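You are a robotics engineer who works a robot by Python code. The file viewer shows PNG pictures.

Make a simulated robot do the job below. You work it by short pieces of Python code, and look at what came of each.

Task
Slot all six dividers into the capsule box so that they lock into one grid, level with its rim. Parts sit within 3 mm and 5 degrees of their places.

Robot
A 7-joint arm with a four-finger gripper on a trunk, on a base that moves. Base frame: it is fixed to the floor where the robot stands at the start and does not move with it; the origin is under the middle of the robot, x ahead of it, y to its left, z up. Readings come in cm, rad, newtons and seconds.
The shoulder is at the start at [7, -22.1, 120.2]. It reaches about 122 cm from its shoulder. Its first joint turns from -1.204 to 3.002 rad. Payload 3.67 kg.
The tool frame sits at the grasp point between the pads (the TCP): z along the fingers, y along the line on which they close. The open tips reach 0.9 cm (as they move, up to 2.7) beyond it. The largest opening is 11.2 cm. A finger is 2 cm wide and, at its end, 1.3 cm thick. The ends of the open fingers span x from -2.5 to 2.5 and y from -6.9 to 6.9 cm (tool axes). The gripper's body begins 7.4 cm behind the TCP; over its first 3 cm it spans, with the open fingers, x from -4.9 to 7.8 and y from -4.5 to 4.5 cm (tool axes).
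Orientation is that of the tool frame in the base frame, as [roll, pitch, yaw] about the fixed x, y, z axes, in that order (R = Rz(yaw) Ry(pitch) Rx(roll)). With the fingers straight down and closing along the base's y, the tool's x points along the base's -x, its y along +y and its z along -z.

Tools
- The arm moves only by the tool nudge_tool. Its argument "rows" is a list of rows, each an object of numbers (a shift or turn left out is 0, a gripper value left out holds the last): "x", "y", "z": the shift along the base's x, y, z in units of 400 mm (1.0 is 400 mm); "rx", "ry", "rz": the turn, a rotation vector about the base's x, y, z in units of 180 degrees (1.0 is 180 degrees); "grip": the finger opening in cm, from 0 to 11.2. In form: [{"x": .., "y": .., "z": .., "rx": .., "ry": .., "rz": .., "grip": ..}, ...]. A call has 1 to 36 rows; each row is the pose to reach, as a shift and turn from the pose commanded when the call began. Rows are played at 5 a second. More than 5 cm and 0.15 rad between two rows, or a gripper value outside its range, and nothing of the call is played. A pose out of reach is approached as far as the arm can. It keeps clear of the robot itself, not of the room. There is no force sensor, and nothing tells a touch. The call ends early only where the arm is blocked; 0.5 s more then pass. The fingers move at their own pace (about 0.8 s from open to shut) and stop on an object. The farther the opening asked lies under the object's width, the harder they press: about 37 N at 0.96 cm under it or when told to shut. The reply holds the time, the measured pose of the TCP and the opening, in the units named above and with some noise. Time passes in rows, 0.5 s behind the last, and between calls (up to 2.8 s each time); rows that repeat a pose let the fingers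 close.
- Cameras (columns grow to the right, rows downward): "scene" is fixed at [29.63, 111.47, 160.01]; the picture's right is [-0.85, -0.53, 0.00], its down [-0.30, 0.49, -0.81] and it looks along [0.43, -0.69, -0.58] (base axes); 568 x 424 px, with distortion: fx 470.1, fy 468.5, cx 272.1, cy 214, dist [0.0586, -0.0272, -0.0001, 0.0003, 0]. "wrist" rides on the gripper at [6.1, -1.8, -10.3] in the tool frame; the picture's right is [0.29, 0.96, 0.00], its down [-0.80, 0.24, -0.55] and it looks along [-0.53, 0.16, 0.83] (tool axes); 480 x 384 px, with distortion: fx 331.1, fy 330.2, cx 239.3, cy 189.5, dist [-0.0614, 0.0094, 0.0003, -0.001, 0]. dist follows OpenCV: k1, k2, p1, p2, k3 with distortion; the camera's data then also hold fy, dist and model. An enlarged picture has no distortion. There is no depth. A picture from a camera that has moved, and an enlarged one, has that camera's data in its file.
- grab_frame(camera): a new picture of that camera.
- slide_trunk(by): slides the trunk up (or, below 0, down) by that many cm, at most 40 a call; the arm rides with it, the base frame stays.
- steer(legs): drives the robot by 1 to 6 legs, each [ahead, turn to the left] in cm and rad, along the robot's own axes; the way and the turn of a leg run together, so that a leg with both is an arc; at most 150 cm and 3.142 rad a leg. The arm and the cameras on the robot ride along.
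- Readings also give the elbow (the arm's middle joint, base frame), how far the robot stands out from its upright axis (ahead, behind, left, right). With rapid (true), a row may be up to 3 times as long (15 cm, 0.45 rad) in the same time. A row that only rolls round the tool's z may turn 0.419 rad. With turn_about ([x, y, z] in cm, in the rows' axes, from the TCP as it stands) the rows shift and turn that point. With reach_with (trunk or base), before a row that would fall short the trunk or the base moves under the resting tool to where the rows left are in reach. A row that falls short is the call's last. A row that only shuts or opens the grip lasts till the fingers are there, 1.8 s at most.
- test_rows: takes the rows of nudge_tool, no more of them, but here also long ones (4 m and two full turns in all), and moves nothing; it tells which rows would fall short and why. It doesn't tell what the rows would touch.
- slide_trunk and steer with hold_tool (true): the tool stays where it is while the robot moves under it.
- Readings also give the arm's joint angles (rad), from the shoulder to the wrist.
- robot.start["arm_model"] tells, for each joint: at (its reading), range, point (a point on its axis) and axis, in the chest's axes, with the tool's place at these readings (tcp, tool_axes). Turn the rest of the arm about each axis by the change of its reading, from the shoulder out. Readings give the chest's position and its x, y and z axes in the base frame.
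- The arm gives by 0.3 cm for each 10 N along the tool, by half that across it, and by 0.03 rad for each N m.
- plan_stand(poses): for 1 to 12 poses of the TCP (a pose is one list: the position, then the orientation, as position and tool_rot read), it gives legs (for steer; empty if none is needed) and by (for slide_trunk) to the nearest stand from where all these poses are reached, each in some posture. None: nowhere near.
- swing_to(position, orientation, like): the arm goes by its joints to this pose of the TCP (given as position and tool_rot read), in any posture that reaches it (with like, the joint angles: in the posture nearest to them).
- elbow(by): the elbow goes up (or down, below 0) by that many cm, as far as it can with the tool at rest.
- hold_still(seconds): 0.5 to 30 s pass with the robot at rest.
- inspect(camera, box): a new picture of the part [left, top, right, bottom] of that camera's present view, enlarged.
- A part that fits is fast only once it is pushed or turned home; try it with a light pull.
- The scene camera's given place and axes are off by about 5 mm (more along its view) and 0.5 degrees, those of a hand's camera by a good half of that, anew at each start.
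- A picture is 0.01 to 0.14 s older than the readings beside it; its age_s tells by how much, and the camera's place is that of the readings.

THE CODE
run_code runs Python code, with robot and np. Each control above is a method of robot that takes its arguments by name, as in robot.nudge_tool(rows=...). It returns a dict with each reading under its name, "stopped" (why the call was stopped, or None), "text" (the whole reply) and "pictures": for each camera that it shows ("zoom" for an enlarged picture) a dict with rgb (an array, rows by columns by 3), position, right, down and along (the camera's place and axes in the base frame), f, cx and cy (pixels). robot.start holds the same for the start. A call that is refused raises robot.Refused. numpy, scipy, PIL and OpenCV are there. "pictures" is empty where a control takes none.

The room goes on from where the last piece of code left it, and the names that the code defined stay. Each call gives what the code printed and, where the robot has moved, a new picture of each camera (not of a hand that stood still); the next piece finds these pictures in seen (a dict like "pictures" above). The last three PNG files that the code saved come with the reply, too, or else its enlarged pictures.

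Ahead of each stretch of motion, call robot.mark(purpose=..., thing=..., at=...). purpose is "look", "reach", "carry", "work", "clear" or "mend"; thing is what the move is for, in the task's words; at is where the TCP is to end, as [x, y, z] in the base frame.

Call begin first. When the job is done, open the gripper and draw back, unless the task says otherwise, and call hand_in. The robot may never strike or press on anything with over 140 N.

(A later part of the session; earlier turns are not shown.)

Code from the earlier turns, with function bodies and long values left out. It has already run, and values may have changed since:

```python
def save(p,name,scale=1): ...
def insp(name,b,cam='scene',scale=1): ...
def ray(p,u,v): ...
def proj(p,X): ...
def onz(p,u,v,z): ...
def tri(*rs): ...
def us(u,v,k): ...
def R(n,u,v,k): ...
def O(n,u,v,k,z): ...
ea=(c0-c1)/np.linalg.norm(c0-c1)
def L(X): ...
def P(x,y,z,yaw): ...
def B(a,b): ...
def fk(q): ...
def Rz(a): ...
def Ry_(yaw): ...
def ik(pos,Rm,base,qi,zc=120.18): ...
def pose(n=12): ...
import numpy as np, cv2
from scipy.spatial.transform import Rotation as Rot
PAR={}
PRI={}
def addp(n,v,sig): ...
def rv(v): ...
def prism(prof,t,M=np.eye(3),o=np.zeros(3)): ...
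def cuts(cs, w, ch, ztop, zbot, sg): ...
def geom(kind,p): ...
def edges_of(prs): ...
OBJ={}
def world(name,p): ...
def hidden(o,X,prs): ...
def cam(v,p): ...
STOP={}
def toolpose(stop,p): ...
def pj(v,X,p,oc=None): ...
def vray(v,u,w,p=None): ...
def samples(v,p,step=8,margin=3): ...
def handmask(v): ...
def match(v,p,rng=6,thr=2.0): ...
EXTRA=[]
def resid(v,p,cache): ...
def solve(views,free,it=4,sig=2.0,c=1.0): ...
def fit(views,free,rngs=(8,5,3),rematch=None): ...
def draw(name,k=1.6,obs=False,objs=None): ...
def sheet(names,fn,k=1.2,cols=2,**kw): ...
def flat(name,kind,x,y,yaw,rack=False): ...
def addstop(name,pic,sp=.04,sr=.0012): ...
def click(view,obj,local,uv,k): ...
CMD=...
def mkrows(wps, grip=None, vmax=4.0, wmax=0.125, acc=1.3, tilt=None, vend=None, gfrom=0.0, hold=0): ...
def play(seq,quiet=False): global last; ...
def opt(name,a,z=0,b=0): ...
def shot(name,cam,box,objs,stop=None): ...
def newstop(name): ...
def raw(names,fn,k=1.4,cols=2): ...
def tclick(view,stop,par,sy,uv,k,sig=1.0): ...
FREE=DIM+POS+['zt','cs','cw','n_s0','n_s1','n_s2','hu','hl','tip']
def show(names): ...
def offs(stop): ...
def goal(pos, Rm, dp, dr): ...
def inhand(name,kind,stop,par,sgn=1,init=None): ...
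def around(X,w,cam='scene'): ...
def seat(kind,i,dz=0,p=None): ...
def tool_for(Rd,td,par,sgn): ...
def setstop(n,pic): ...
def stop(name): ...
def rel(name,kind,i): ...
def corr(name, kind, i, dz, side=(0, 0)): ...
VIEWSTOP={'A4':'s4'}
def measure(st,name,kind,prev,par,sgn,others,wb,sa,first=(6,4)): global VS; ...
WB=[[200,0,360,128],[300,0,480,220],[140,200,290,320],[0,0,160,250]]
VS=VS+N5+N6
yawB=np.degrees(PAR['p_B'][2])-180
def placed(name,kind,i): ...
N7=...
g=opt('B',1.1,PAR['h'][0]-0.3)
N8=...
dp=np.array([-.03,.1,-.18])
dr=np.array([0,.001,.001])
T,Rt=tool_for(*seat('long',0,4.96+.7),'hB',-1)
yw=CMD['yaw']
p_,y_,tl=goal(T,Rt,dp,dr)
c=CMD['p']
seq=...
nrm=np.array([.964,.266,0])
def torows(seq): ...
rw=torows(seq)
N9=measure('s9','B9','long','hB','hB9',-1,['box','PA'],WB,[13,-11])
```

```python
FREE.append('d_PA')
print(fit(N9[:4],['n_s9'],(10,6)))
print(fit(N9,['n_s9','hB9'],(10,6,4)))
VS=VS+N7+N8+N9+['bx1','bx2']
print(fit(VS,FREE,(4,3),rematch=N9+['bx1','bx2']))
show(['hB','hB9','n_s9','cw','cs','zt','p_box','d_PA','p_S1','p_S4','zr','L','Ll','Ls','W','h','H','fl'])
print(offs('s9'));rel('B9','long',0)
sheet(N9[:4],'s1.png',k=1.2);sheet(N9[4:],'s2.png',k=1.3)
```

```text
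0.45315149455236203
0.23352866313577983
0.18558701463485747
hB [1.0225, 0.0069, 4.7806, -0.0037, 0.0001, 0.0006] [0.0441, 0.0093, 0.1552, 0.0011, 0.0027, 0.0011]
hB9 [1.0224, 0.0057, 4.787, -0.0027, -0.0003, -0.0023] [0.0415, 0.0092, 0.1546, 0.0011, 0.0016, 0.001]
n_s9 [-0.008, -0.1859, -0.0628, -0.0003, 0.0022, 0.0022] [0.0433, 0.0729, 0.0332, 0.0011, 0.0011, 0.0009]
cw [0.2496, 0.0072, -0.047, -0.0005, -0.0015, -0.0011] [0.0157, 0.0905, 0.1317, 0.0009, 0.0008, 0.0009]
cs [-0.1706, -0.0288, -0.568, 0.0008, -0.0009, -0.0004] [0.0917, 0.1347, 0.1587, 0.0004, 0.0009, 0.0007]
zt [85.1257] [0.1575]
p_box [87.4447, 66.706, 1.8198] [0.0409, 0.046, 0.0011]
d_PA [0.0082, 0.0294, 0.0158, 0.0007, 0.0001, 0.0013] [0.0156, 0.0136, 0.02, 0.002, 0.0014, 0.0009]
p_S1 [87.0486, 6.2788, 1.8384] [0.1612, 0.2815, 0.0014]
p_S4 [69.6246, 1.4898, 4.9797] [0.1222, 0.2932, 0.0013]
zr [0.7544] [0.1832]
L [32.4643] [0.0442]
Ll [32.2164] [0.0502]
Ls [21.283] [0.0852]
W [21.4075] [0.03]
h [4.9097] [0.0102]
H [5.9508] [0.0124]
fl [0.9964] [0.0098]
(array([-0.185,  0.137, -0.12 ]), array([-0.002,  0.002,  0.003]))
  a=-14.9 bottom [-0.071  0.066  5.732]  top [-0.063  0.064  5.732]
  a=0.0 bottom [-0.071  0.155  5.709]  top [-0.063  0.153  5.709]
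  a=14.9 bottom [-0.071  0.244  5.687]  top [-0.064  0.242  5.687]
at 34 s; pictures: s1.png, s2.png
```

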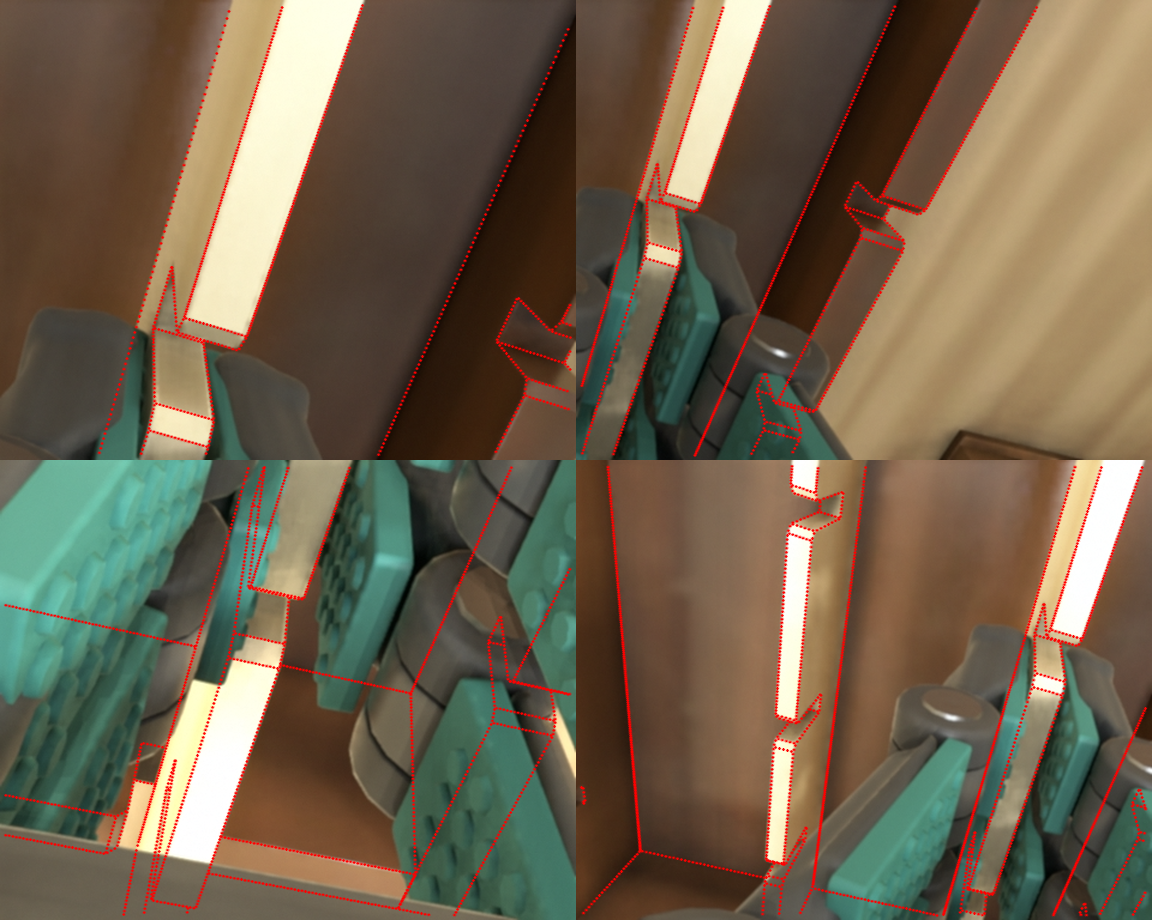

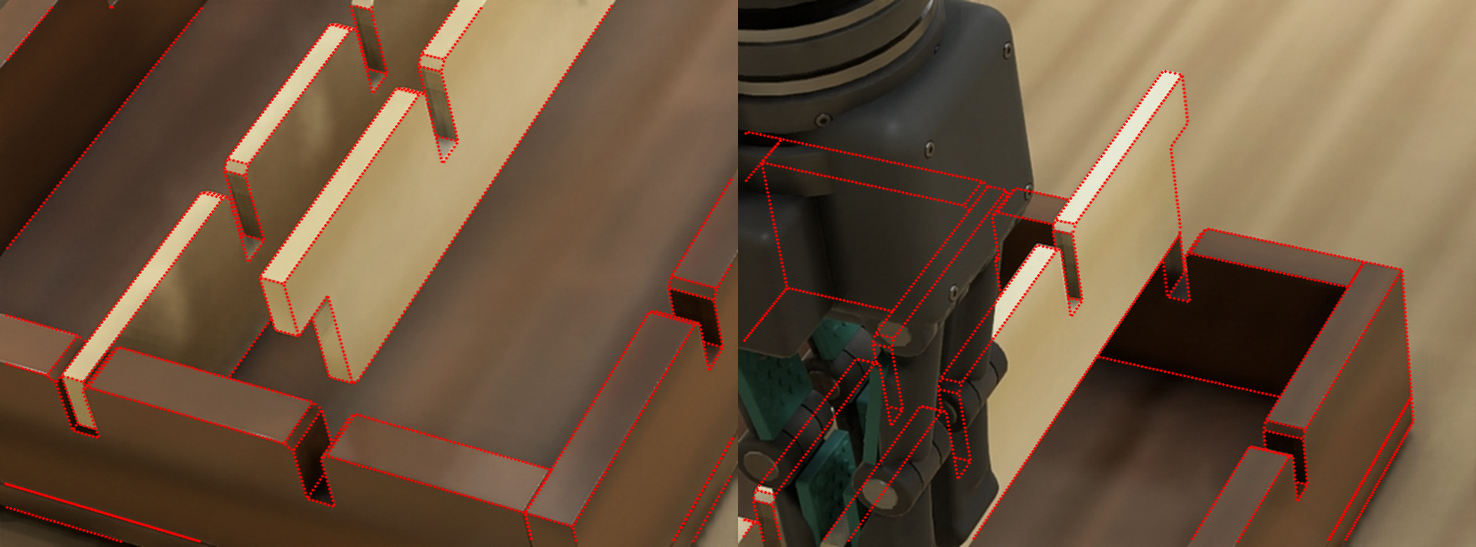

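```python
p_,y_,tl=corr('B9','long',0,2.3);print(p_-CMD['p'],y_,tl)
dp=offs('s9')[0]
seq=mkrows([(*p_[:2],CMD['p'][2]-.5,y_),(*p_,y_)],tilt=tl,acc=.4,vmax=1.2,wmax=.04)
r=play(seq)
N10=measure('s10','B10','long','hB9','hB10',-1,['box','PA'],WB,[13,-11])
PAR['n_s10'][:3]=CMD['p']+dp-STOP['s10'][0]
print(fit(N10[:4],['n_s10'],(10,6)))
print(fit(N10,['n_s10','hB10'],(8,5,3)));print(offs('s10'));rel('B10','long',0)
sheet(N10[4:],'s2.png',k=1.3)
```

```text
[ 0.138  0.101 -3.408] -76.0527659902894 [ 0.002 -0.005 -0.   ]
t 35.3 pos [83.55, 66.7, 93.33] err [0.042 0.123 0.001] rot err [-0.0045, 0.0005, -0.0016] grip 0.6 q [2.023, -0.024, 0.81, 1.429, 2.246, 0.977, 2.62] elbow [69.35, 27.92, 140.53] trunk [-65.0, 19.0]
s10 cam-derived tcp - reading [-0.269  0.111 -0.07 ] [0.0021, -0.0012, 0.0007]
0.1662967641238453
0.16879886791070023
(array([-0.158,  0.091,  0.026]), array([-0.004,  0.002, -0.001]))
  a=-14.9 bottom [-0.057  0.065  2.468]  top [-0.053  0.063  2.468]
  a=0.0 bottom [-0.057 -0.01   2.456]  top [-0.053 -0.011  2.456]
  a=14.9 bottom [-0.057 -0.084  2.445]  top [-0.054 -0.086  2.445]
at 35 s; pictures: scene, wrist, s2.png
```

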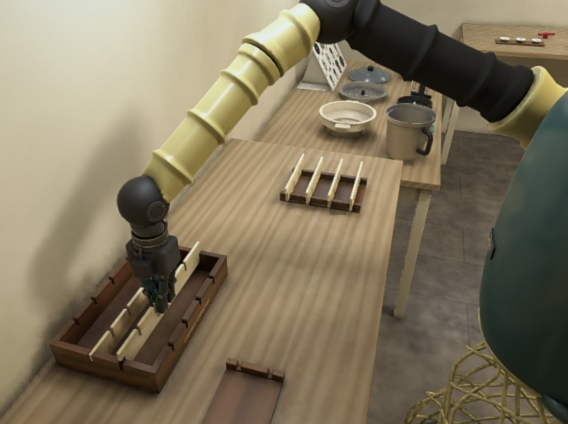

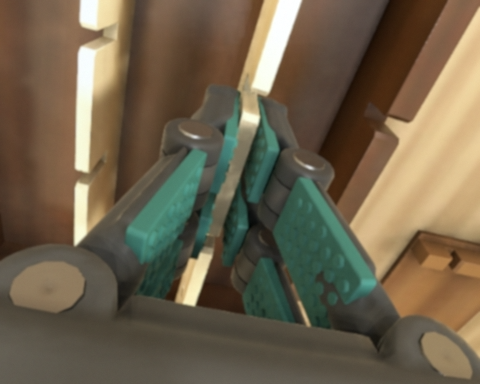

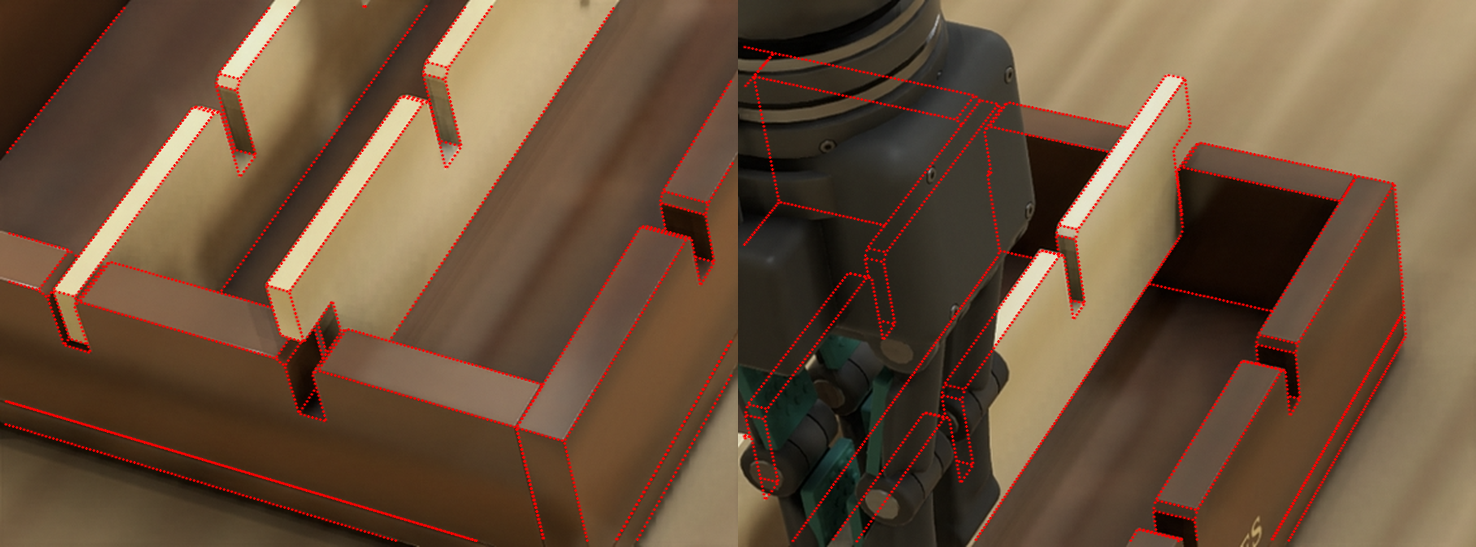

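```python
p_,y_,tl=corr('B10','long',0,-0.15);y_=CMD['yaw']+.5*(y_-CMD['yaw']);print(p_-CMD['p'],y_,tl)
seq=mkrows([(*p_[:2],CMD['p'][2]-.45,y_),(*p_,y_)],tilt=tl,acc=.35,vmax=.8,wmax=.03)
r=play(seq)
N11=measure('s11','B11','long','hB10','hB11',-1,['box','PA'],WB,[13,-11])
PAR['n_s11'][:3]=CMD['p']+np.array([-.15,.1,.1])-STOP['s11'][0]
print(fit(N11[:4],['n_s11'],(10,6)))
print(fit(N11,['n_s11','hB11'],(8,5,3)));print(offs('s11'));rel('B11','long',0)
sheet(N11[4:],'s2.png',k=1.3)
```

```text
[-0.029  0.048 -2.606] -75.91006816233792 [ 0.003 -0.005 -0.   ]
t 36.6 pos [83.44, 66.68, 91.01] err [-0.039  0.055  0.287] rot err [-0.0026, 0.0023, -0.0021] grip 0.6 q [1.993, -0.033, 0.796, 1.421, 2.231, 0.951, 2.625] elbow [69.68, 28.29, 139.19] trunk [-65.0, 19.0]
s11 cam-derived tcp - reading [-0.166 -0.04   0.13 ] [0.0033, 0.0016, -0.0026]
0.2410725480242783
0.16147693951743647
(array([-0.133,  0.039,  0.193]), array([-0.004,  0.001, -0.001]))
  a=-14.9 bottom [-0.052  0.008  0.003]  top [-0.056  0.02   0.003]
  a=0.0 bottom [-0.052 -0.016  0.016]  top [-0.056 -0.003  0.016]
  a=14.9 bottom [-0.052 -0.039  0.03 ]  top [-0.056 -0.027  0.03 ]
at 37 s; pictures: scene, wrist, s2.png
```

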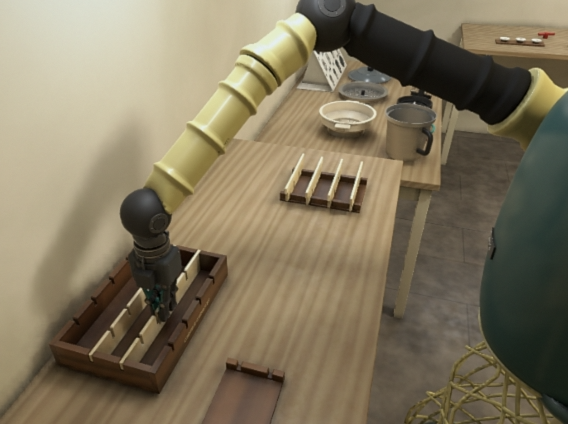

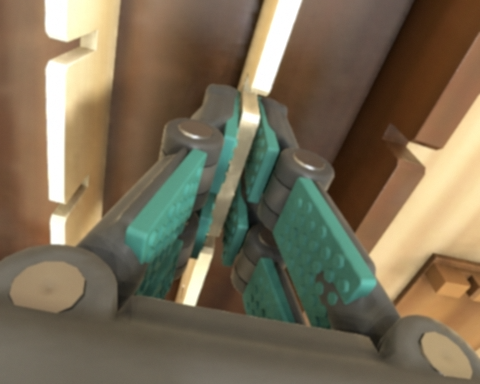

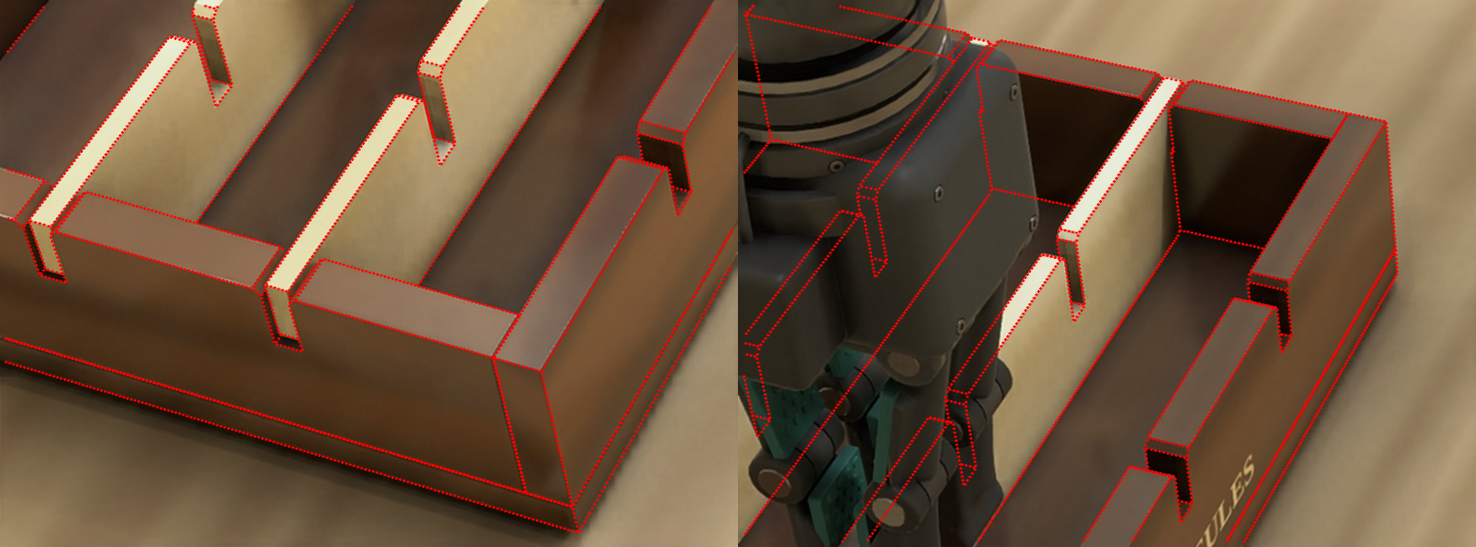

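```python
placed('PB','long',0);FREE.append('d_PB')
VS=VS+N10+N11
AG=float(PAR['sb'].mean())
def release(thing,up=4.8,w=3.0):
    c=CMD['p'].copy()
    robot.mark(purpose='clear',thing=thing,at=[float(c[0]),float(c[1]),float(c[2]+up)])
    return [dict(CMD,g=w)]+[dict(a,g=w) for a in mkrows([(c[0],c[1],c[2]+up,CMD['yaw'])],grip=w,vend=2.5)]
def to_rack(name,dp=np.array([-.1,.08,-.05]),dr=np.zeros(3)):
    g=opt(name,AG,PAR['h'][0]+0.5);yaw=np.degrees(PAR['p_'+name][2])%180
    yw=CMD['yaw'];CMD['yaw']=105;p_,y_,tl=goal(g,Ry_(yaw),dp,dr);CMD['yaw']=yw;c=CMD['p']
    u=(p_-c)[:2];u/=np.linalg.norm(u);dy=y_-yw
    seq=mkrows([(*(c[:2]+7*u),98.3,yw+.1*dy),(*(p_[:2]-5*u),98.0,y_-.06*dy),(p_[0],p_[1],p_[2]+3.8,y_)],tilt=tl,vend=.8,wmax=.14,vmax=4.5,grip=3.2)
    return g,seq
r=play(release('second long divider',w=3.2))
g,seq=to_rack('S4');print(g,len(seq))
t=robot.test_rows(rows=torows(seq))['text'];print(t)
if t.startswith('every'):
    robot.mark(purpose='reach',thing='first short divider',at=[float(x) for x in g]);r=play(seq)
```

```text
t 38.4 pos [83.48, 66.63, 95.63] err [0.001 0.005 0.107] rot err [-0.0026, 0.0023, -0.0021] grip 3.17 q [2.044, -0.016, 0.826, 1.429, 2.257, 1.0, 2.611] elbow [68.71, 27.41, 141.77] trunk [-65.0, 19.0]
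[69.392  2.339 91.29 ] 28
every row is in reach
t 44.6 pos [69.34, 2.12, 95.16] err [-0.152 -0.139  0.02 ] rot err [-0.0017, -0.0052, 0.0019] grip 3.17 q [2.457, 1.525, 0.597, 2.314, 1.532, 1.484, -0.834] elbow [40.49, -36.1, 121.91] trunk [-65.0, 19.0]
at 45 s; pictures: scene, wrist
```

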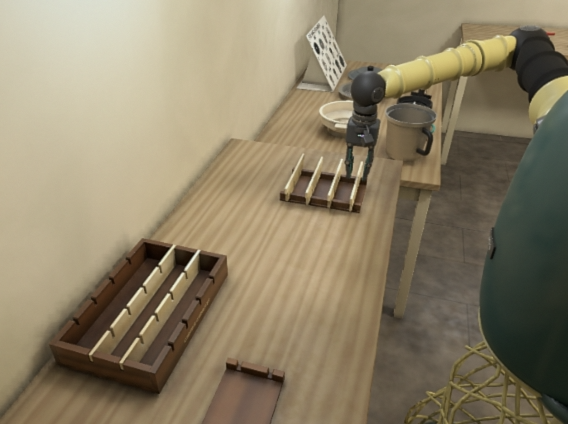

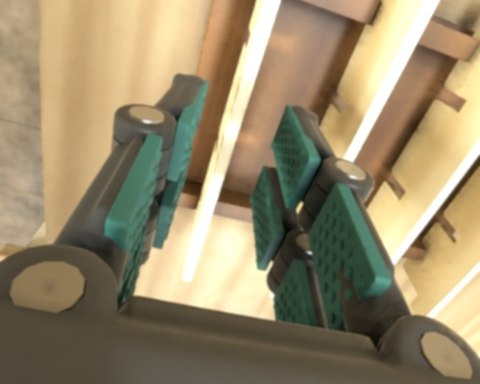

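```python
stop('s12');RK=['S1','S2','S3','S4']
N12=[shot('s12a','wrist',[160,0,360,160],RK,'s12'),shot('s12b','wrist',[120,150,320,310],RK,'s12'),shot('s12c','wrist',[300,0,480,160],RK,'s12'),shot('s12d','wrist',[330,140,480,320],RK,'s12')]
shot('s12e','scene',[310,140,405,211],RK)
sheet(N12,'s1.png',k=1.3);sheet(['s12e'],'s2.png',k=1.6,cols=1)
```

```text
s12 cam-derived tcp - reading [ 0.009 -0.145  0.003] [0.0042, 0.0006, -0.0029]
at 45 s; pictures: s1.png, s2.png
```

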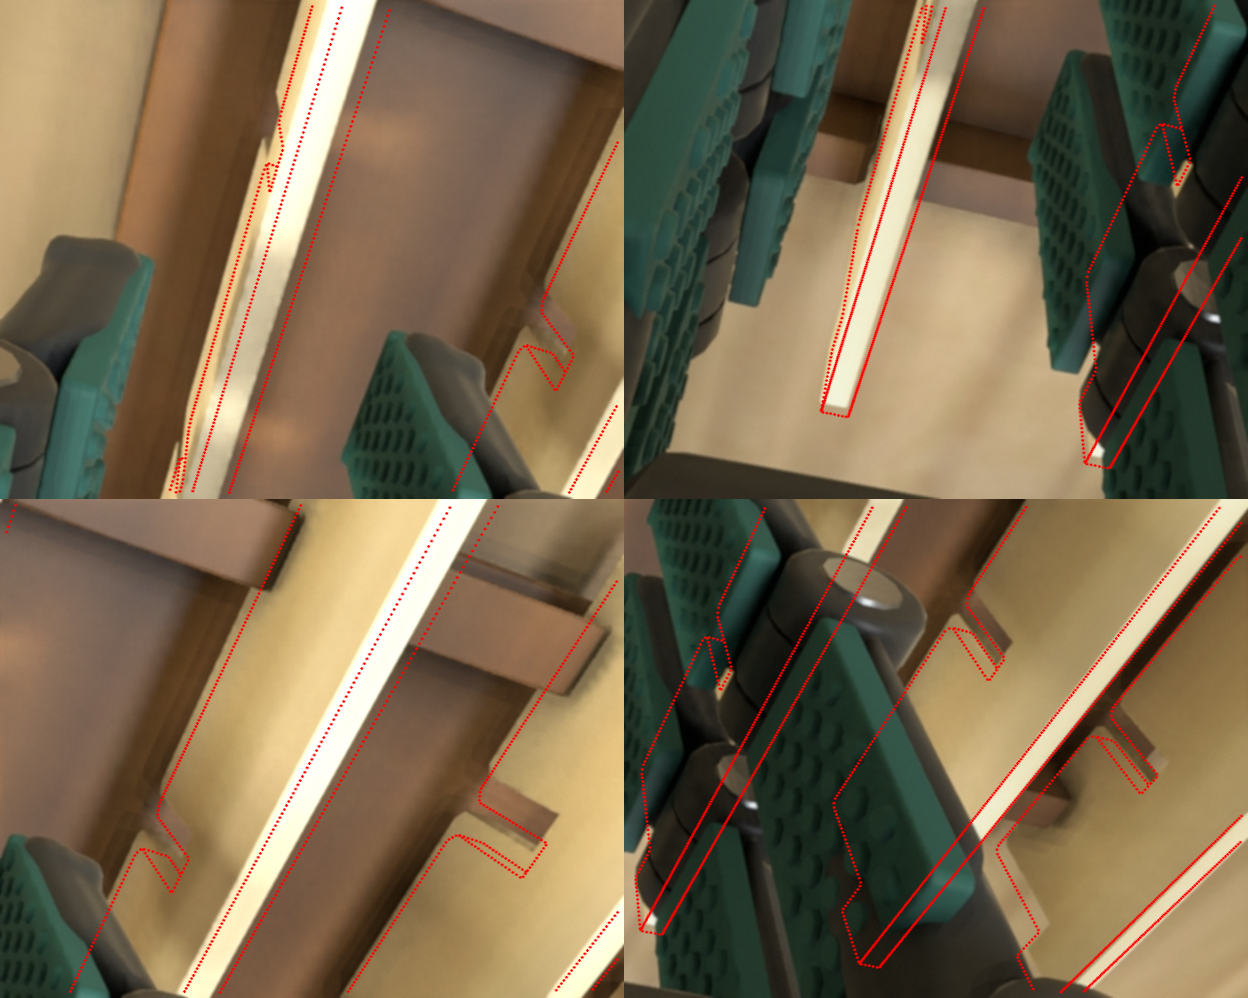

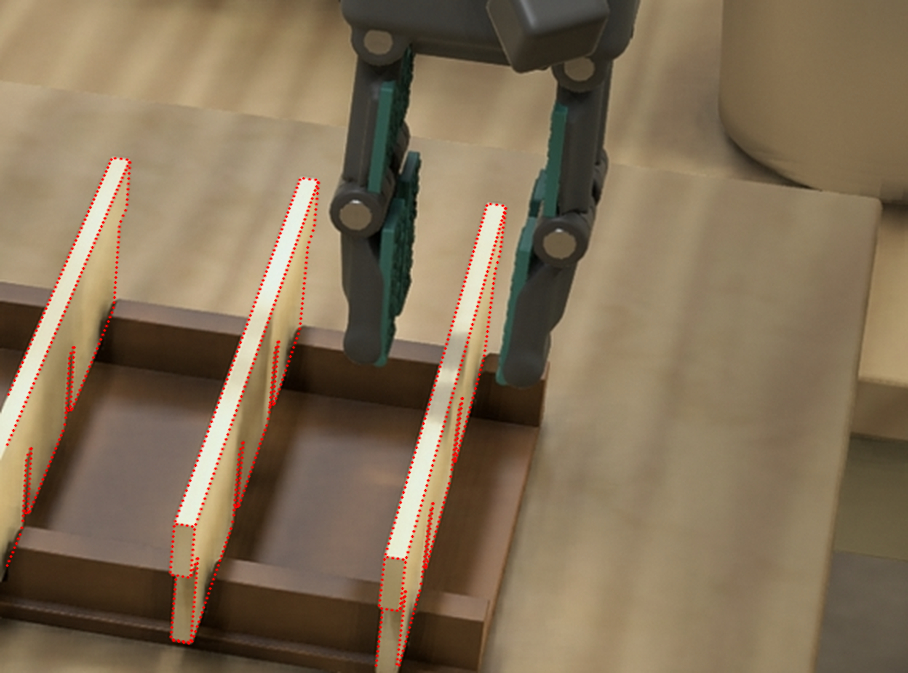

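```python
def rackobj(name):
    addp('r_'+name,0,.015);FREE.append('r_'+name)
    OBJ[name]=('short',lambda p:(rv([0,0,p['p_'+name][2]])@rv([p['r_'+name][0],0,0]),np.array([*p['p_'+name][:2],p['zt'][0]+p['zr'][0]])))
for n in RK: rackobj(n)
PRI['zr']=(np.array([.9]),np.array([.4]))
EXTRA+=[tclick('s12e','s12','hu',1,(377,40),1.6,.8),tclick('s12e','s12','hu',-1,(579,68),1.6,.8)]
tmp=[click('s12b','S4',lambda p:[p['Ls'][0]/2,0,p['h'][0]],(212,405),1.3),click('s12c','S2',lambda p:[p['sb'][0]-.35,-p['t'][0]/2,p['sd'][0]],(558,316),1.3)]
EXTRA+=tmp
solve(VS,FREE);print([e(PAR) for e in EXTRA[-4:]]);del EXTRA[-2:]
print(fit(N12,['n_s12'],(8,)))
VS=VS+N12+['s12e']
print(fit(VS,FREE,(6,4,3),rematch=N12+['s12e']))
show(['zr','zt','n_s12','cw','cs','p_S1','p_S2','p_S3','p_S4','r_S1','r_S2','r_S3','r_S4','Ls','sb','sd','d_PA','d_PB']);print(offs('s12'))
Rt,T=toolpose('s12',PAR);print('grasp point in tool',Rt.T@(opt('S4',AG,PAR['h'][0]+.5)-T))
sheet(N12,'s1.png',k=1.3)
```

```text
[array([1.402, 0.683]), array([ 1.214, -0.315]), array([-1.261, -0.51 ]), array([0.329, 0.452])]
0.2454494133668723
0.179561959092166
zr [1.0043] [0.061]
zt [85.1457] [0.1441]
n_s12 [0.1973, 0.0082, 0.0868, 0.0035, 0.0003, -0.0075] [0.0542, 0.0769, 0.0534, 0.0013, 0.0009, 0.0009]
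cw [0.2583, 0.0137, -0.0934, 0.0, -0.0017, -0.0002] [0.0129, 0.0815, 0.1195, 0.0008, 0.0007, 0.0008]
cs [-0.2336, -0.0377, -0.6695, 0.0008, -0.0004, -0.0] [0.0816, 0.1233, 0.139, 0.0004, 0.0008, 0.0006]
p_S1 [86.8111, 6.6658, 1.838] [0.0602, 0.086, 0.0012]
p_S2 [80.99, 5.4711, 4.9792] [0.0571, 0.0823, 0.0011]
p_S3 [75.2276, 3.4865, 1.8372] [0.0571, 0.0853, 0.001]
p_S4 [69.4285, 1.923, 4.9792] [0.0579, 0.0906, 0.001]
r_S1 [0.0017] [0.0025]
r_S2 [-0.0016] [0.0017]
r_S3 [0.0008] [0.0015]
r_S4 [-0.0022] [0.0013]
Ls [21.1903] [0.0516]
sb [-3.9907, 2.2258] [0.0071, 0.0067]
sd [2.5644] [0.013]
d_PA [0.0091, 0.0258, 0.0132, -0.0004, 0.0003, 0.0013] [0.0113, 0.0099, 0.0145, 0.0014, 0.0013, 0.0008]
d_PB [0.0, 0.0, 0.0, 0.0, 0.0, 0.0] [0.15, 0.1, 0.15, 0.03, 0.004, 0.004]
(array([-0.097, -0.161,  0.103]), array([ 0.001, -0.001, -0.003]))
grasp point in tool [ 0.699 -0.008  3.673]
at 45 s; pictures: s1.png
```

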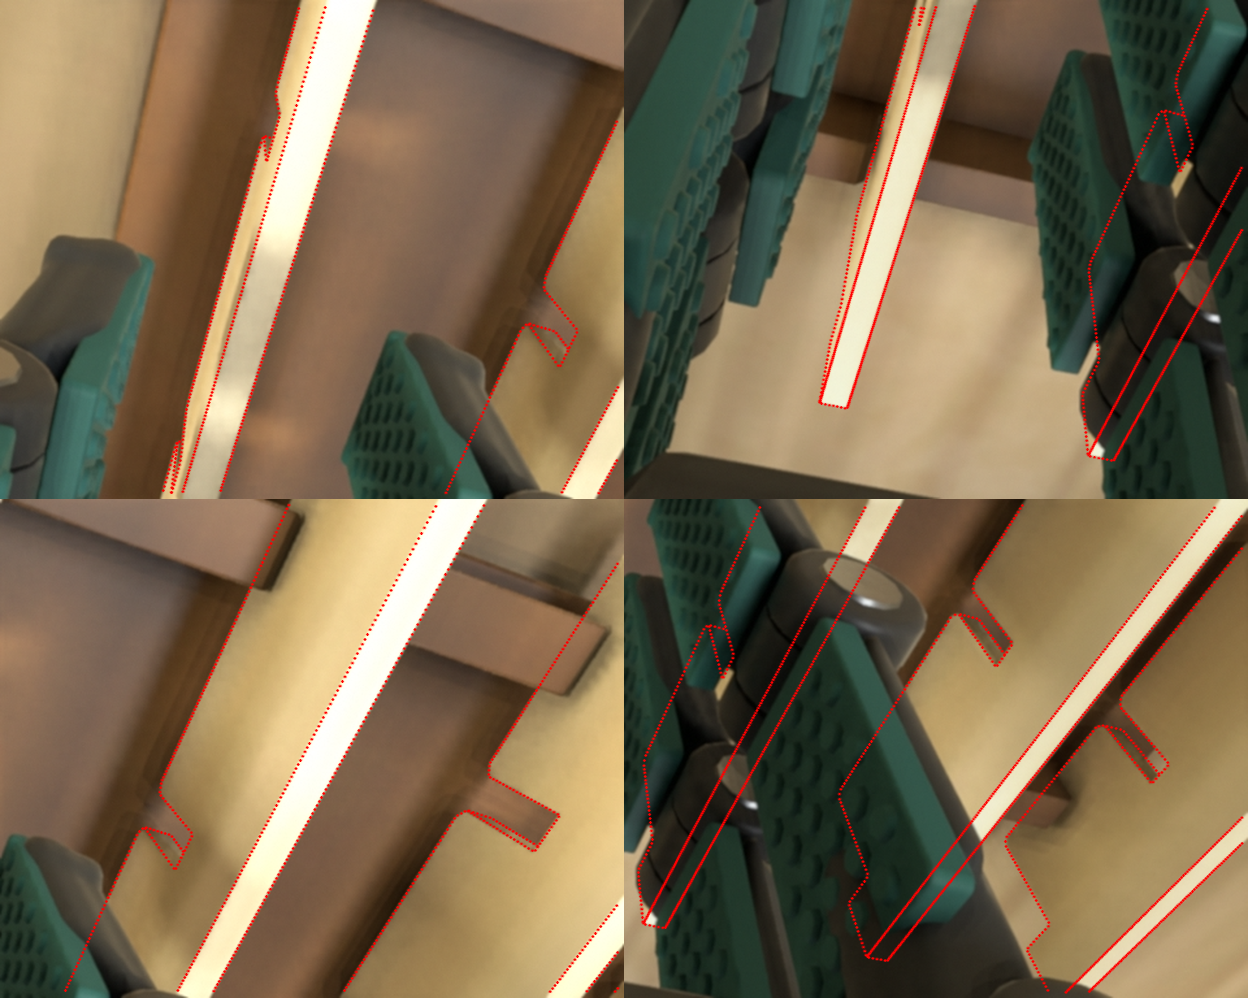

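```python
def grasp(name,st_prev):
    dp,dr=offs(st_prev);g=opt(name,AG,PAR['h'][0]+.5);yaw=np.degrees(PAR['p_'+name][2])%180
    p_,y_,tl=goal(g,Ry_(yaw),dp,dr)
    seq=mkrows([(*p_[:2],p_[2]+1.8,y_),(*p_,y_)],tilt=tl,acc=.9,vend=.6);seq+=[dict(seq[-1],g=0.0)]
    play(seq);return dp
def after_grasp(name,st,par,sgn,dp,others):
    stop(st);nm=name+'_'+st;inhand(nm,'short',st,par,sgn,[-AG*sgn,0,PAR['h'][0]+.5,0,0,0]);FREE.append(par);VIEWSTOP[nm]=st
    ob=[nm]+others
    N=[shot(st+'a','wrist',WB[0],ob,st),shot(st+'b','wrist',WB[2],ob,st),shot(st+'c','wrist',[300,0,480,200],ob,st),shot(st+'d','scene',around(opt(nm,4*sgn,3),95),ob)]
    PAR['n_'+st][:3]=CMD['p']+dp-STOP[st][0]
    print(fit(N,['n_'+st,par],(10,6,4,3)));print(offs(st));show([par]);sheet(N,'s1.png',k=1.2)
    return N
dp=grasp('S4','s12')
N13=after_grasp('S4','s13','h4',-1,dp,['S1','S2','S3'])
```

```text
t 47.2 pos [69.15, 2.98, 91.44] err [-0.154  0.044 -0.027] rot err [0.0024, -0.001, -0.0013] grip 0.6 q [2.4, 1.489, 0.553, 2.313, 1.485, 1.389, -0.805] elbow [41.81, -35.46, 122.47] trunk [-65.0, 19.0]
s13 cam-derived tcp - reading [-0.065 -0.016 -0.142] [0.0012, 0.0001, -0.001]
0.18707470985516017
(array([-0.118, -0.073,  0.085]), array([ 0.002, -0.001, -0.001]))
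h4 [-0.9722, 0.0194, 5.4039, -0.0052, 0.0065, -0.0011] [0.0371, 0.0071, 0.0544, 0.0013, 0.0053, 0.0008]
at 47 s; pictures: scene, wrist, s1.png
```

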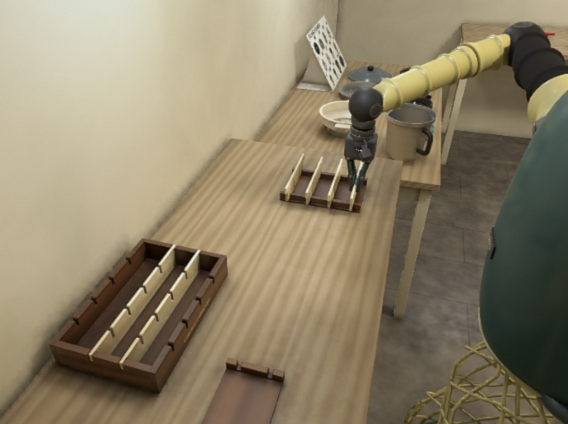

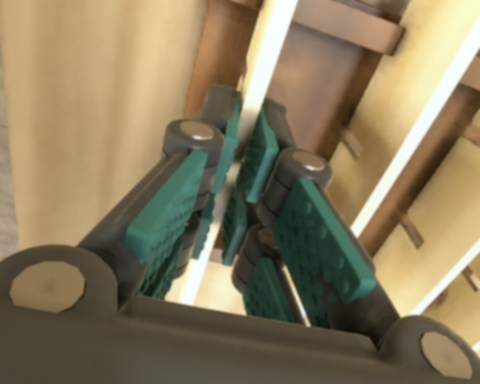

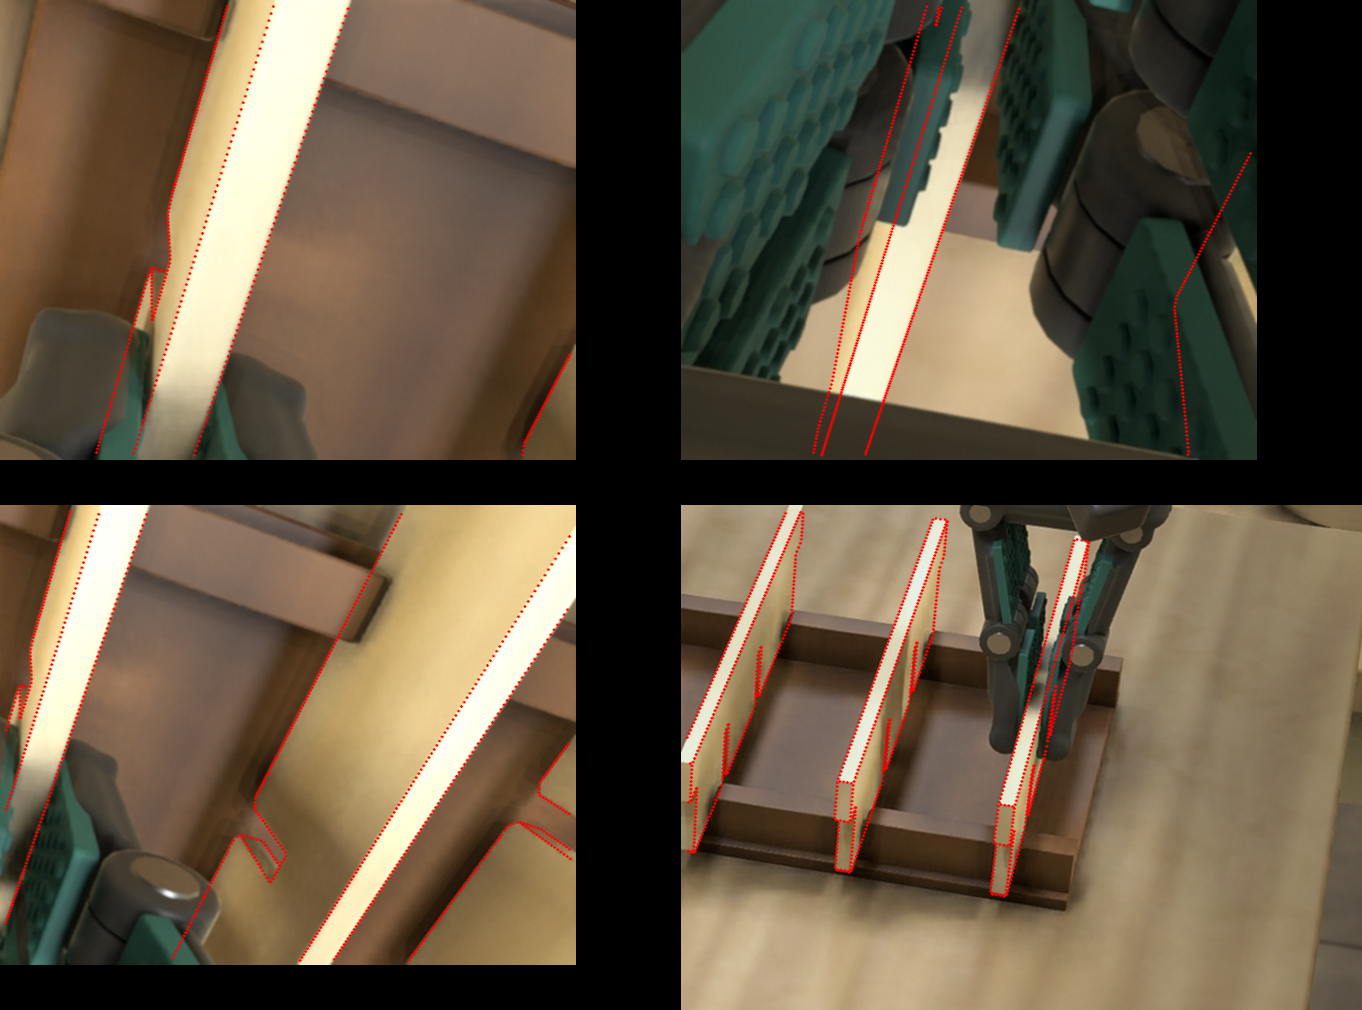

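```python
def carry(thing,i,par,sgn,yaw_to,dp=np.array([-.08,.08,-.08]),dr=np.zeros(3),go=True):
    T,Rt=tool_for(*seat('short',i,4.96+.7),par,sgn)
    yw=CMD['yaw'];CMD['yaw']=yaw_to;p_,y_,tl=goal(T,Rt,dp,dr);CMD['yaw']=yw;c=CMD['p']
    u=(p_-c)[:2];u/=np.linalg.norm(u);dy=y_-yw
    seq=mkrows([(c[0],c[1],c[2]+6.2,yw),(*(c[:2]+4*u),100.6,yw+.04*dy),(*(p_[:2]-4.5*u),p_[2]+2.6,y_-.03*dy),(*p_,y_)],tilt=tl,vend=.6,wmax=.14,vmax=4.5)
    t=robot.test_rows(rows=torows(seq))['text'];print(p_,y_,len(seq),t)
    if t.startswith('every') and go:
        robot.mark(purpose='carry',thing=thing,at=[float(T[0]),float(T[1]),float(T[2]-5.66)]);play(seq);return dp
INB=['box','PA','PB']
dp=carry('first short divider',0,'h4',-1,194)
WS=[[200,0,360,128],[300,0,480,220],[140,200,290,320],[0,0,220,200]]
N14=measure('s14','S4_14','short','h4','h4b',-1,INB,WS,[-6,6])
PAR['n_s14'][:3]=(PAR['n_s14'][:3]+CMD['p']+dp-STOP['s14'][0])/2
sheet(N14[:4],'s1.png',k=1.2);sheet(N14[4:],'s2.png',k=1.3)
```

```text
[88.69  58.047 97.276] 194.1660242574417 21 every row is in reach
t 51.9 pos [88.48, 58.22, 97.43] err [-0.21   0.173  0.154] rot err [0.0022, -0.0021, -0.0026] grip 0.6 q [1.885, 0.257, 1.103, 1.477, 1.918, 1.234, -2.059] elbow [73.66, 14.75, 134.28] trunk [-65.0, 19.0]
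s14 cam-derived tcp - reading [-0.185 -0.158  0.031] [0.0018, 0.0025, 0.0008]
at 52 s; pictures: scene, wrist, s1.png, s2.png
```

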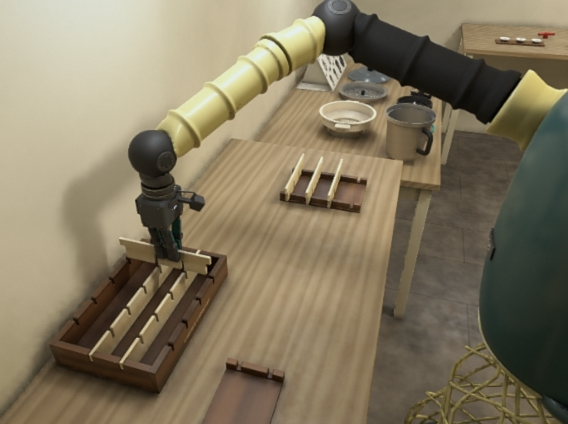

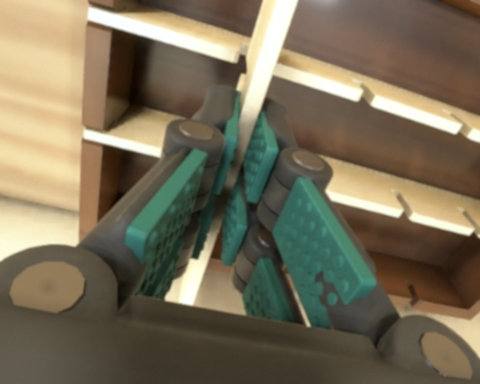

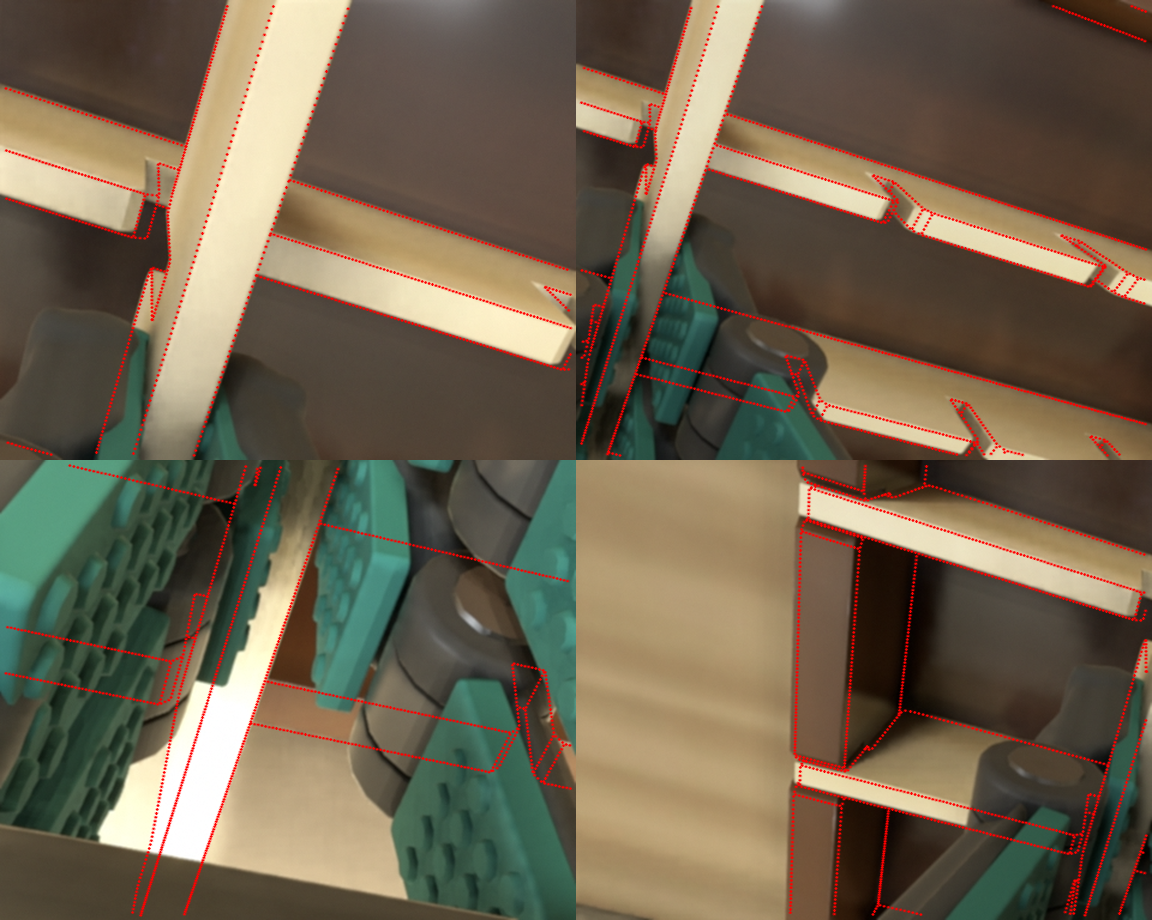

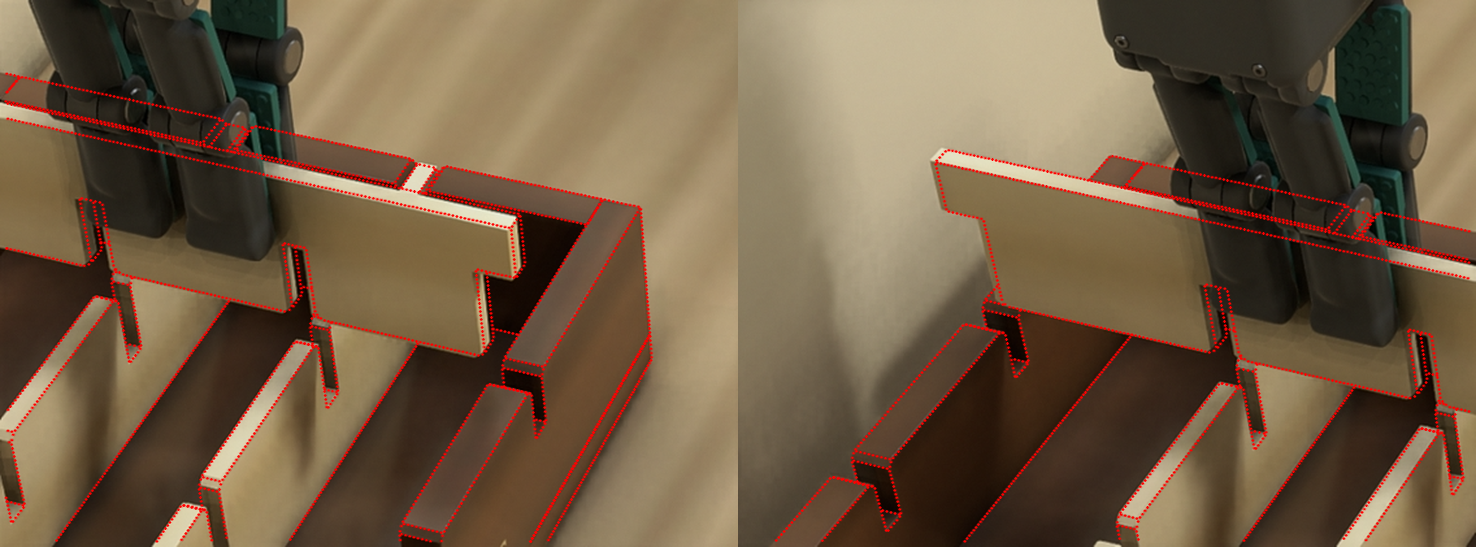

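```python
tmp=[click('s14w3','PB',lambda p:[-p['Ll'][0]/2,p['t'][0]/2,p['h'][0]],(800-576,482-460),1.2)]
PAR['n_s14'][:3]+=.15*ea
print(fit(N14[:4],['n_s14'],(10,6)))
print(fit(N14,['n_s14','h4b'],(8,5,3)))
VS=VS+N13+N14
print(fit(VS,FREE,(4,3),rematch=N14))
show(['h4','h4b','n_s14','cw','cs','zt','p_box','d_PA','d_PB','L','Ll','Ls','W','wt','el','cb','sa','sb'])
print(offs('s14'));rel('S4_14','short',0)
sheet(N14[:4],'s1.png',k=1.2);sheet(N14[4:],'s2.png',k=1.3)
```

```text
0.39300621409598363
0.28639755966444114
0.18403760970168065
h4 [-1.0045, 0.0167, 5.3885, -0.0052, 0.0015, -0.0003] [0.0365, 0.0092, 0.1338, 0.0012, 0.0041, 0.001]
h4b [-1.0193, 0.0107, 5.379, -0.0023, -0.0011, -0.0011] [0.0316, 0.009, 0.1319, 0.0012, 0.0017, 0.0009]
n_s14 [-0.105, 0.148, -0.0538, 0.0024, -0.0005, 0.0017] [0.0377, 0.0348, 0.0322, 0.0014, 0.0014, 0.0009]
cw [0.2576, 0.013, -0.0872, 0.0001, -0.0017, 0.0] [0.0124, 0.0762, 0.1109, 0.0007, 0.0007, 0.0007]
cs [-0.2628, -0.0332, -0.6166, 0.0008, -0.0001, 0.0001] [0.0759, 0.1147, 0.1302, 0.0003, 0.0007, 0.0005]
zt [85.1422] [0.134]
p_box [87.4665, 66.7186, 1.8188] [0.0323, 0.0317, 0.0008]
d_PA [0.0092, 0.0234, 0.0064, -0.0003, 0.0002, 0.0015] [0.0098, 0.0092, 0.0131, 0.0013, 0.0011, 0.0007]
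d_PB [-0.0589, -0.0166, 0.0046, 0.0006, 0.0, -0.0015] [0.0174, 0.0128, 0.0263, 0.0017, 0.0026, 0.001]
L [32.4705] [0.0364]
Ll [32.2286] [0.0407]
Ls [21.189] [0.0357]
W [21.4135] [0.0251]
wt [1.1816] [0.0028]
el [1.1647] [0.013]
cb [0.1576] [0.0257]
sa [-8.6317, -2.0069, 4.2191, 9.9312] [0.0117, 0.0074, 0.0085, 0.0123]
sb [-3.9904, 2.2251] [0.0067, 0.0063]
(array([-0.097,  0.212,  0.071]), array([ 0.002, -0.001, -0.002]))
  a=-9.4 bottom [0.076 0.16  5.759]  top [0.032 0.165 5.759]
  a=0.0 bottom [0.076 0.146 5.841]  top [0.032 0.15  5.841]
  a=9.4 bottom [0.075 0.131 5.923]  top [0.032 0.136 5.923]
at 52 s; pictures: s1.png, s2.png
```

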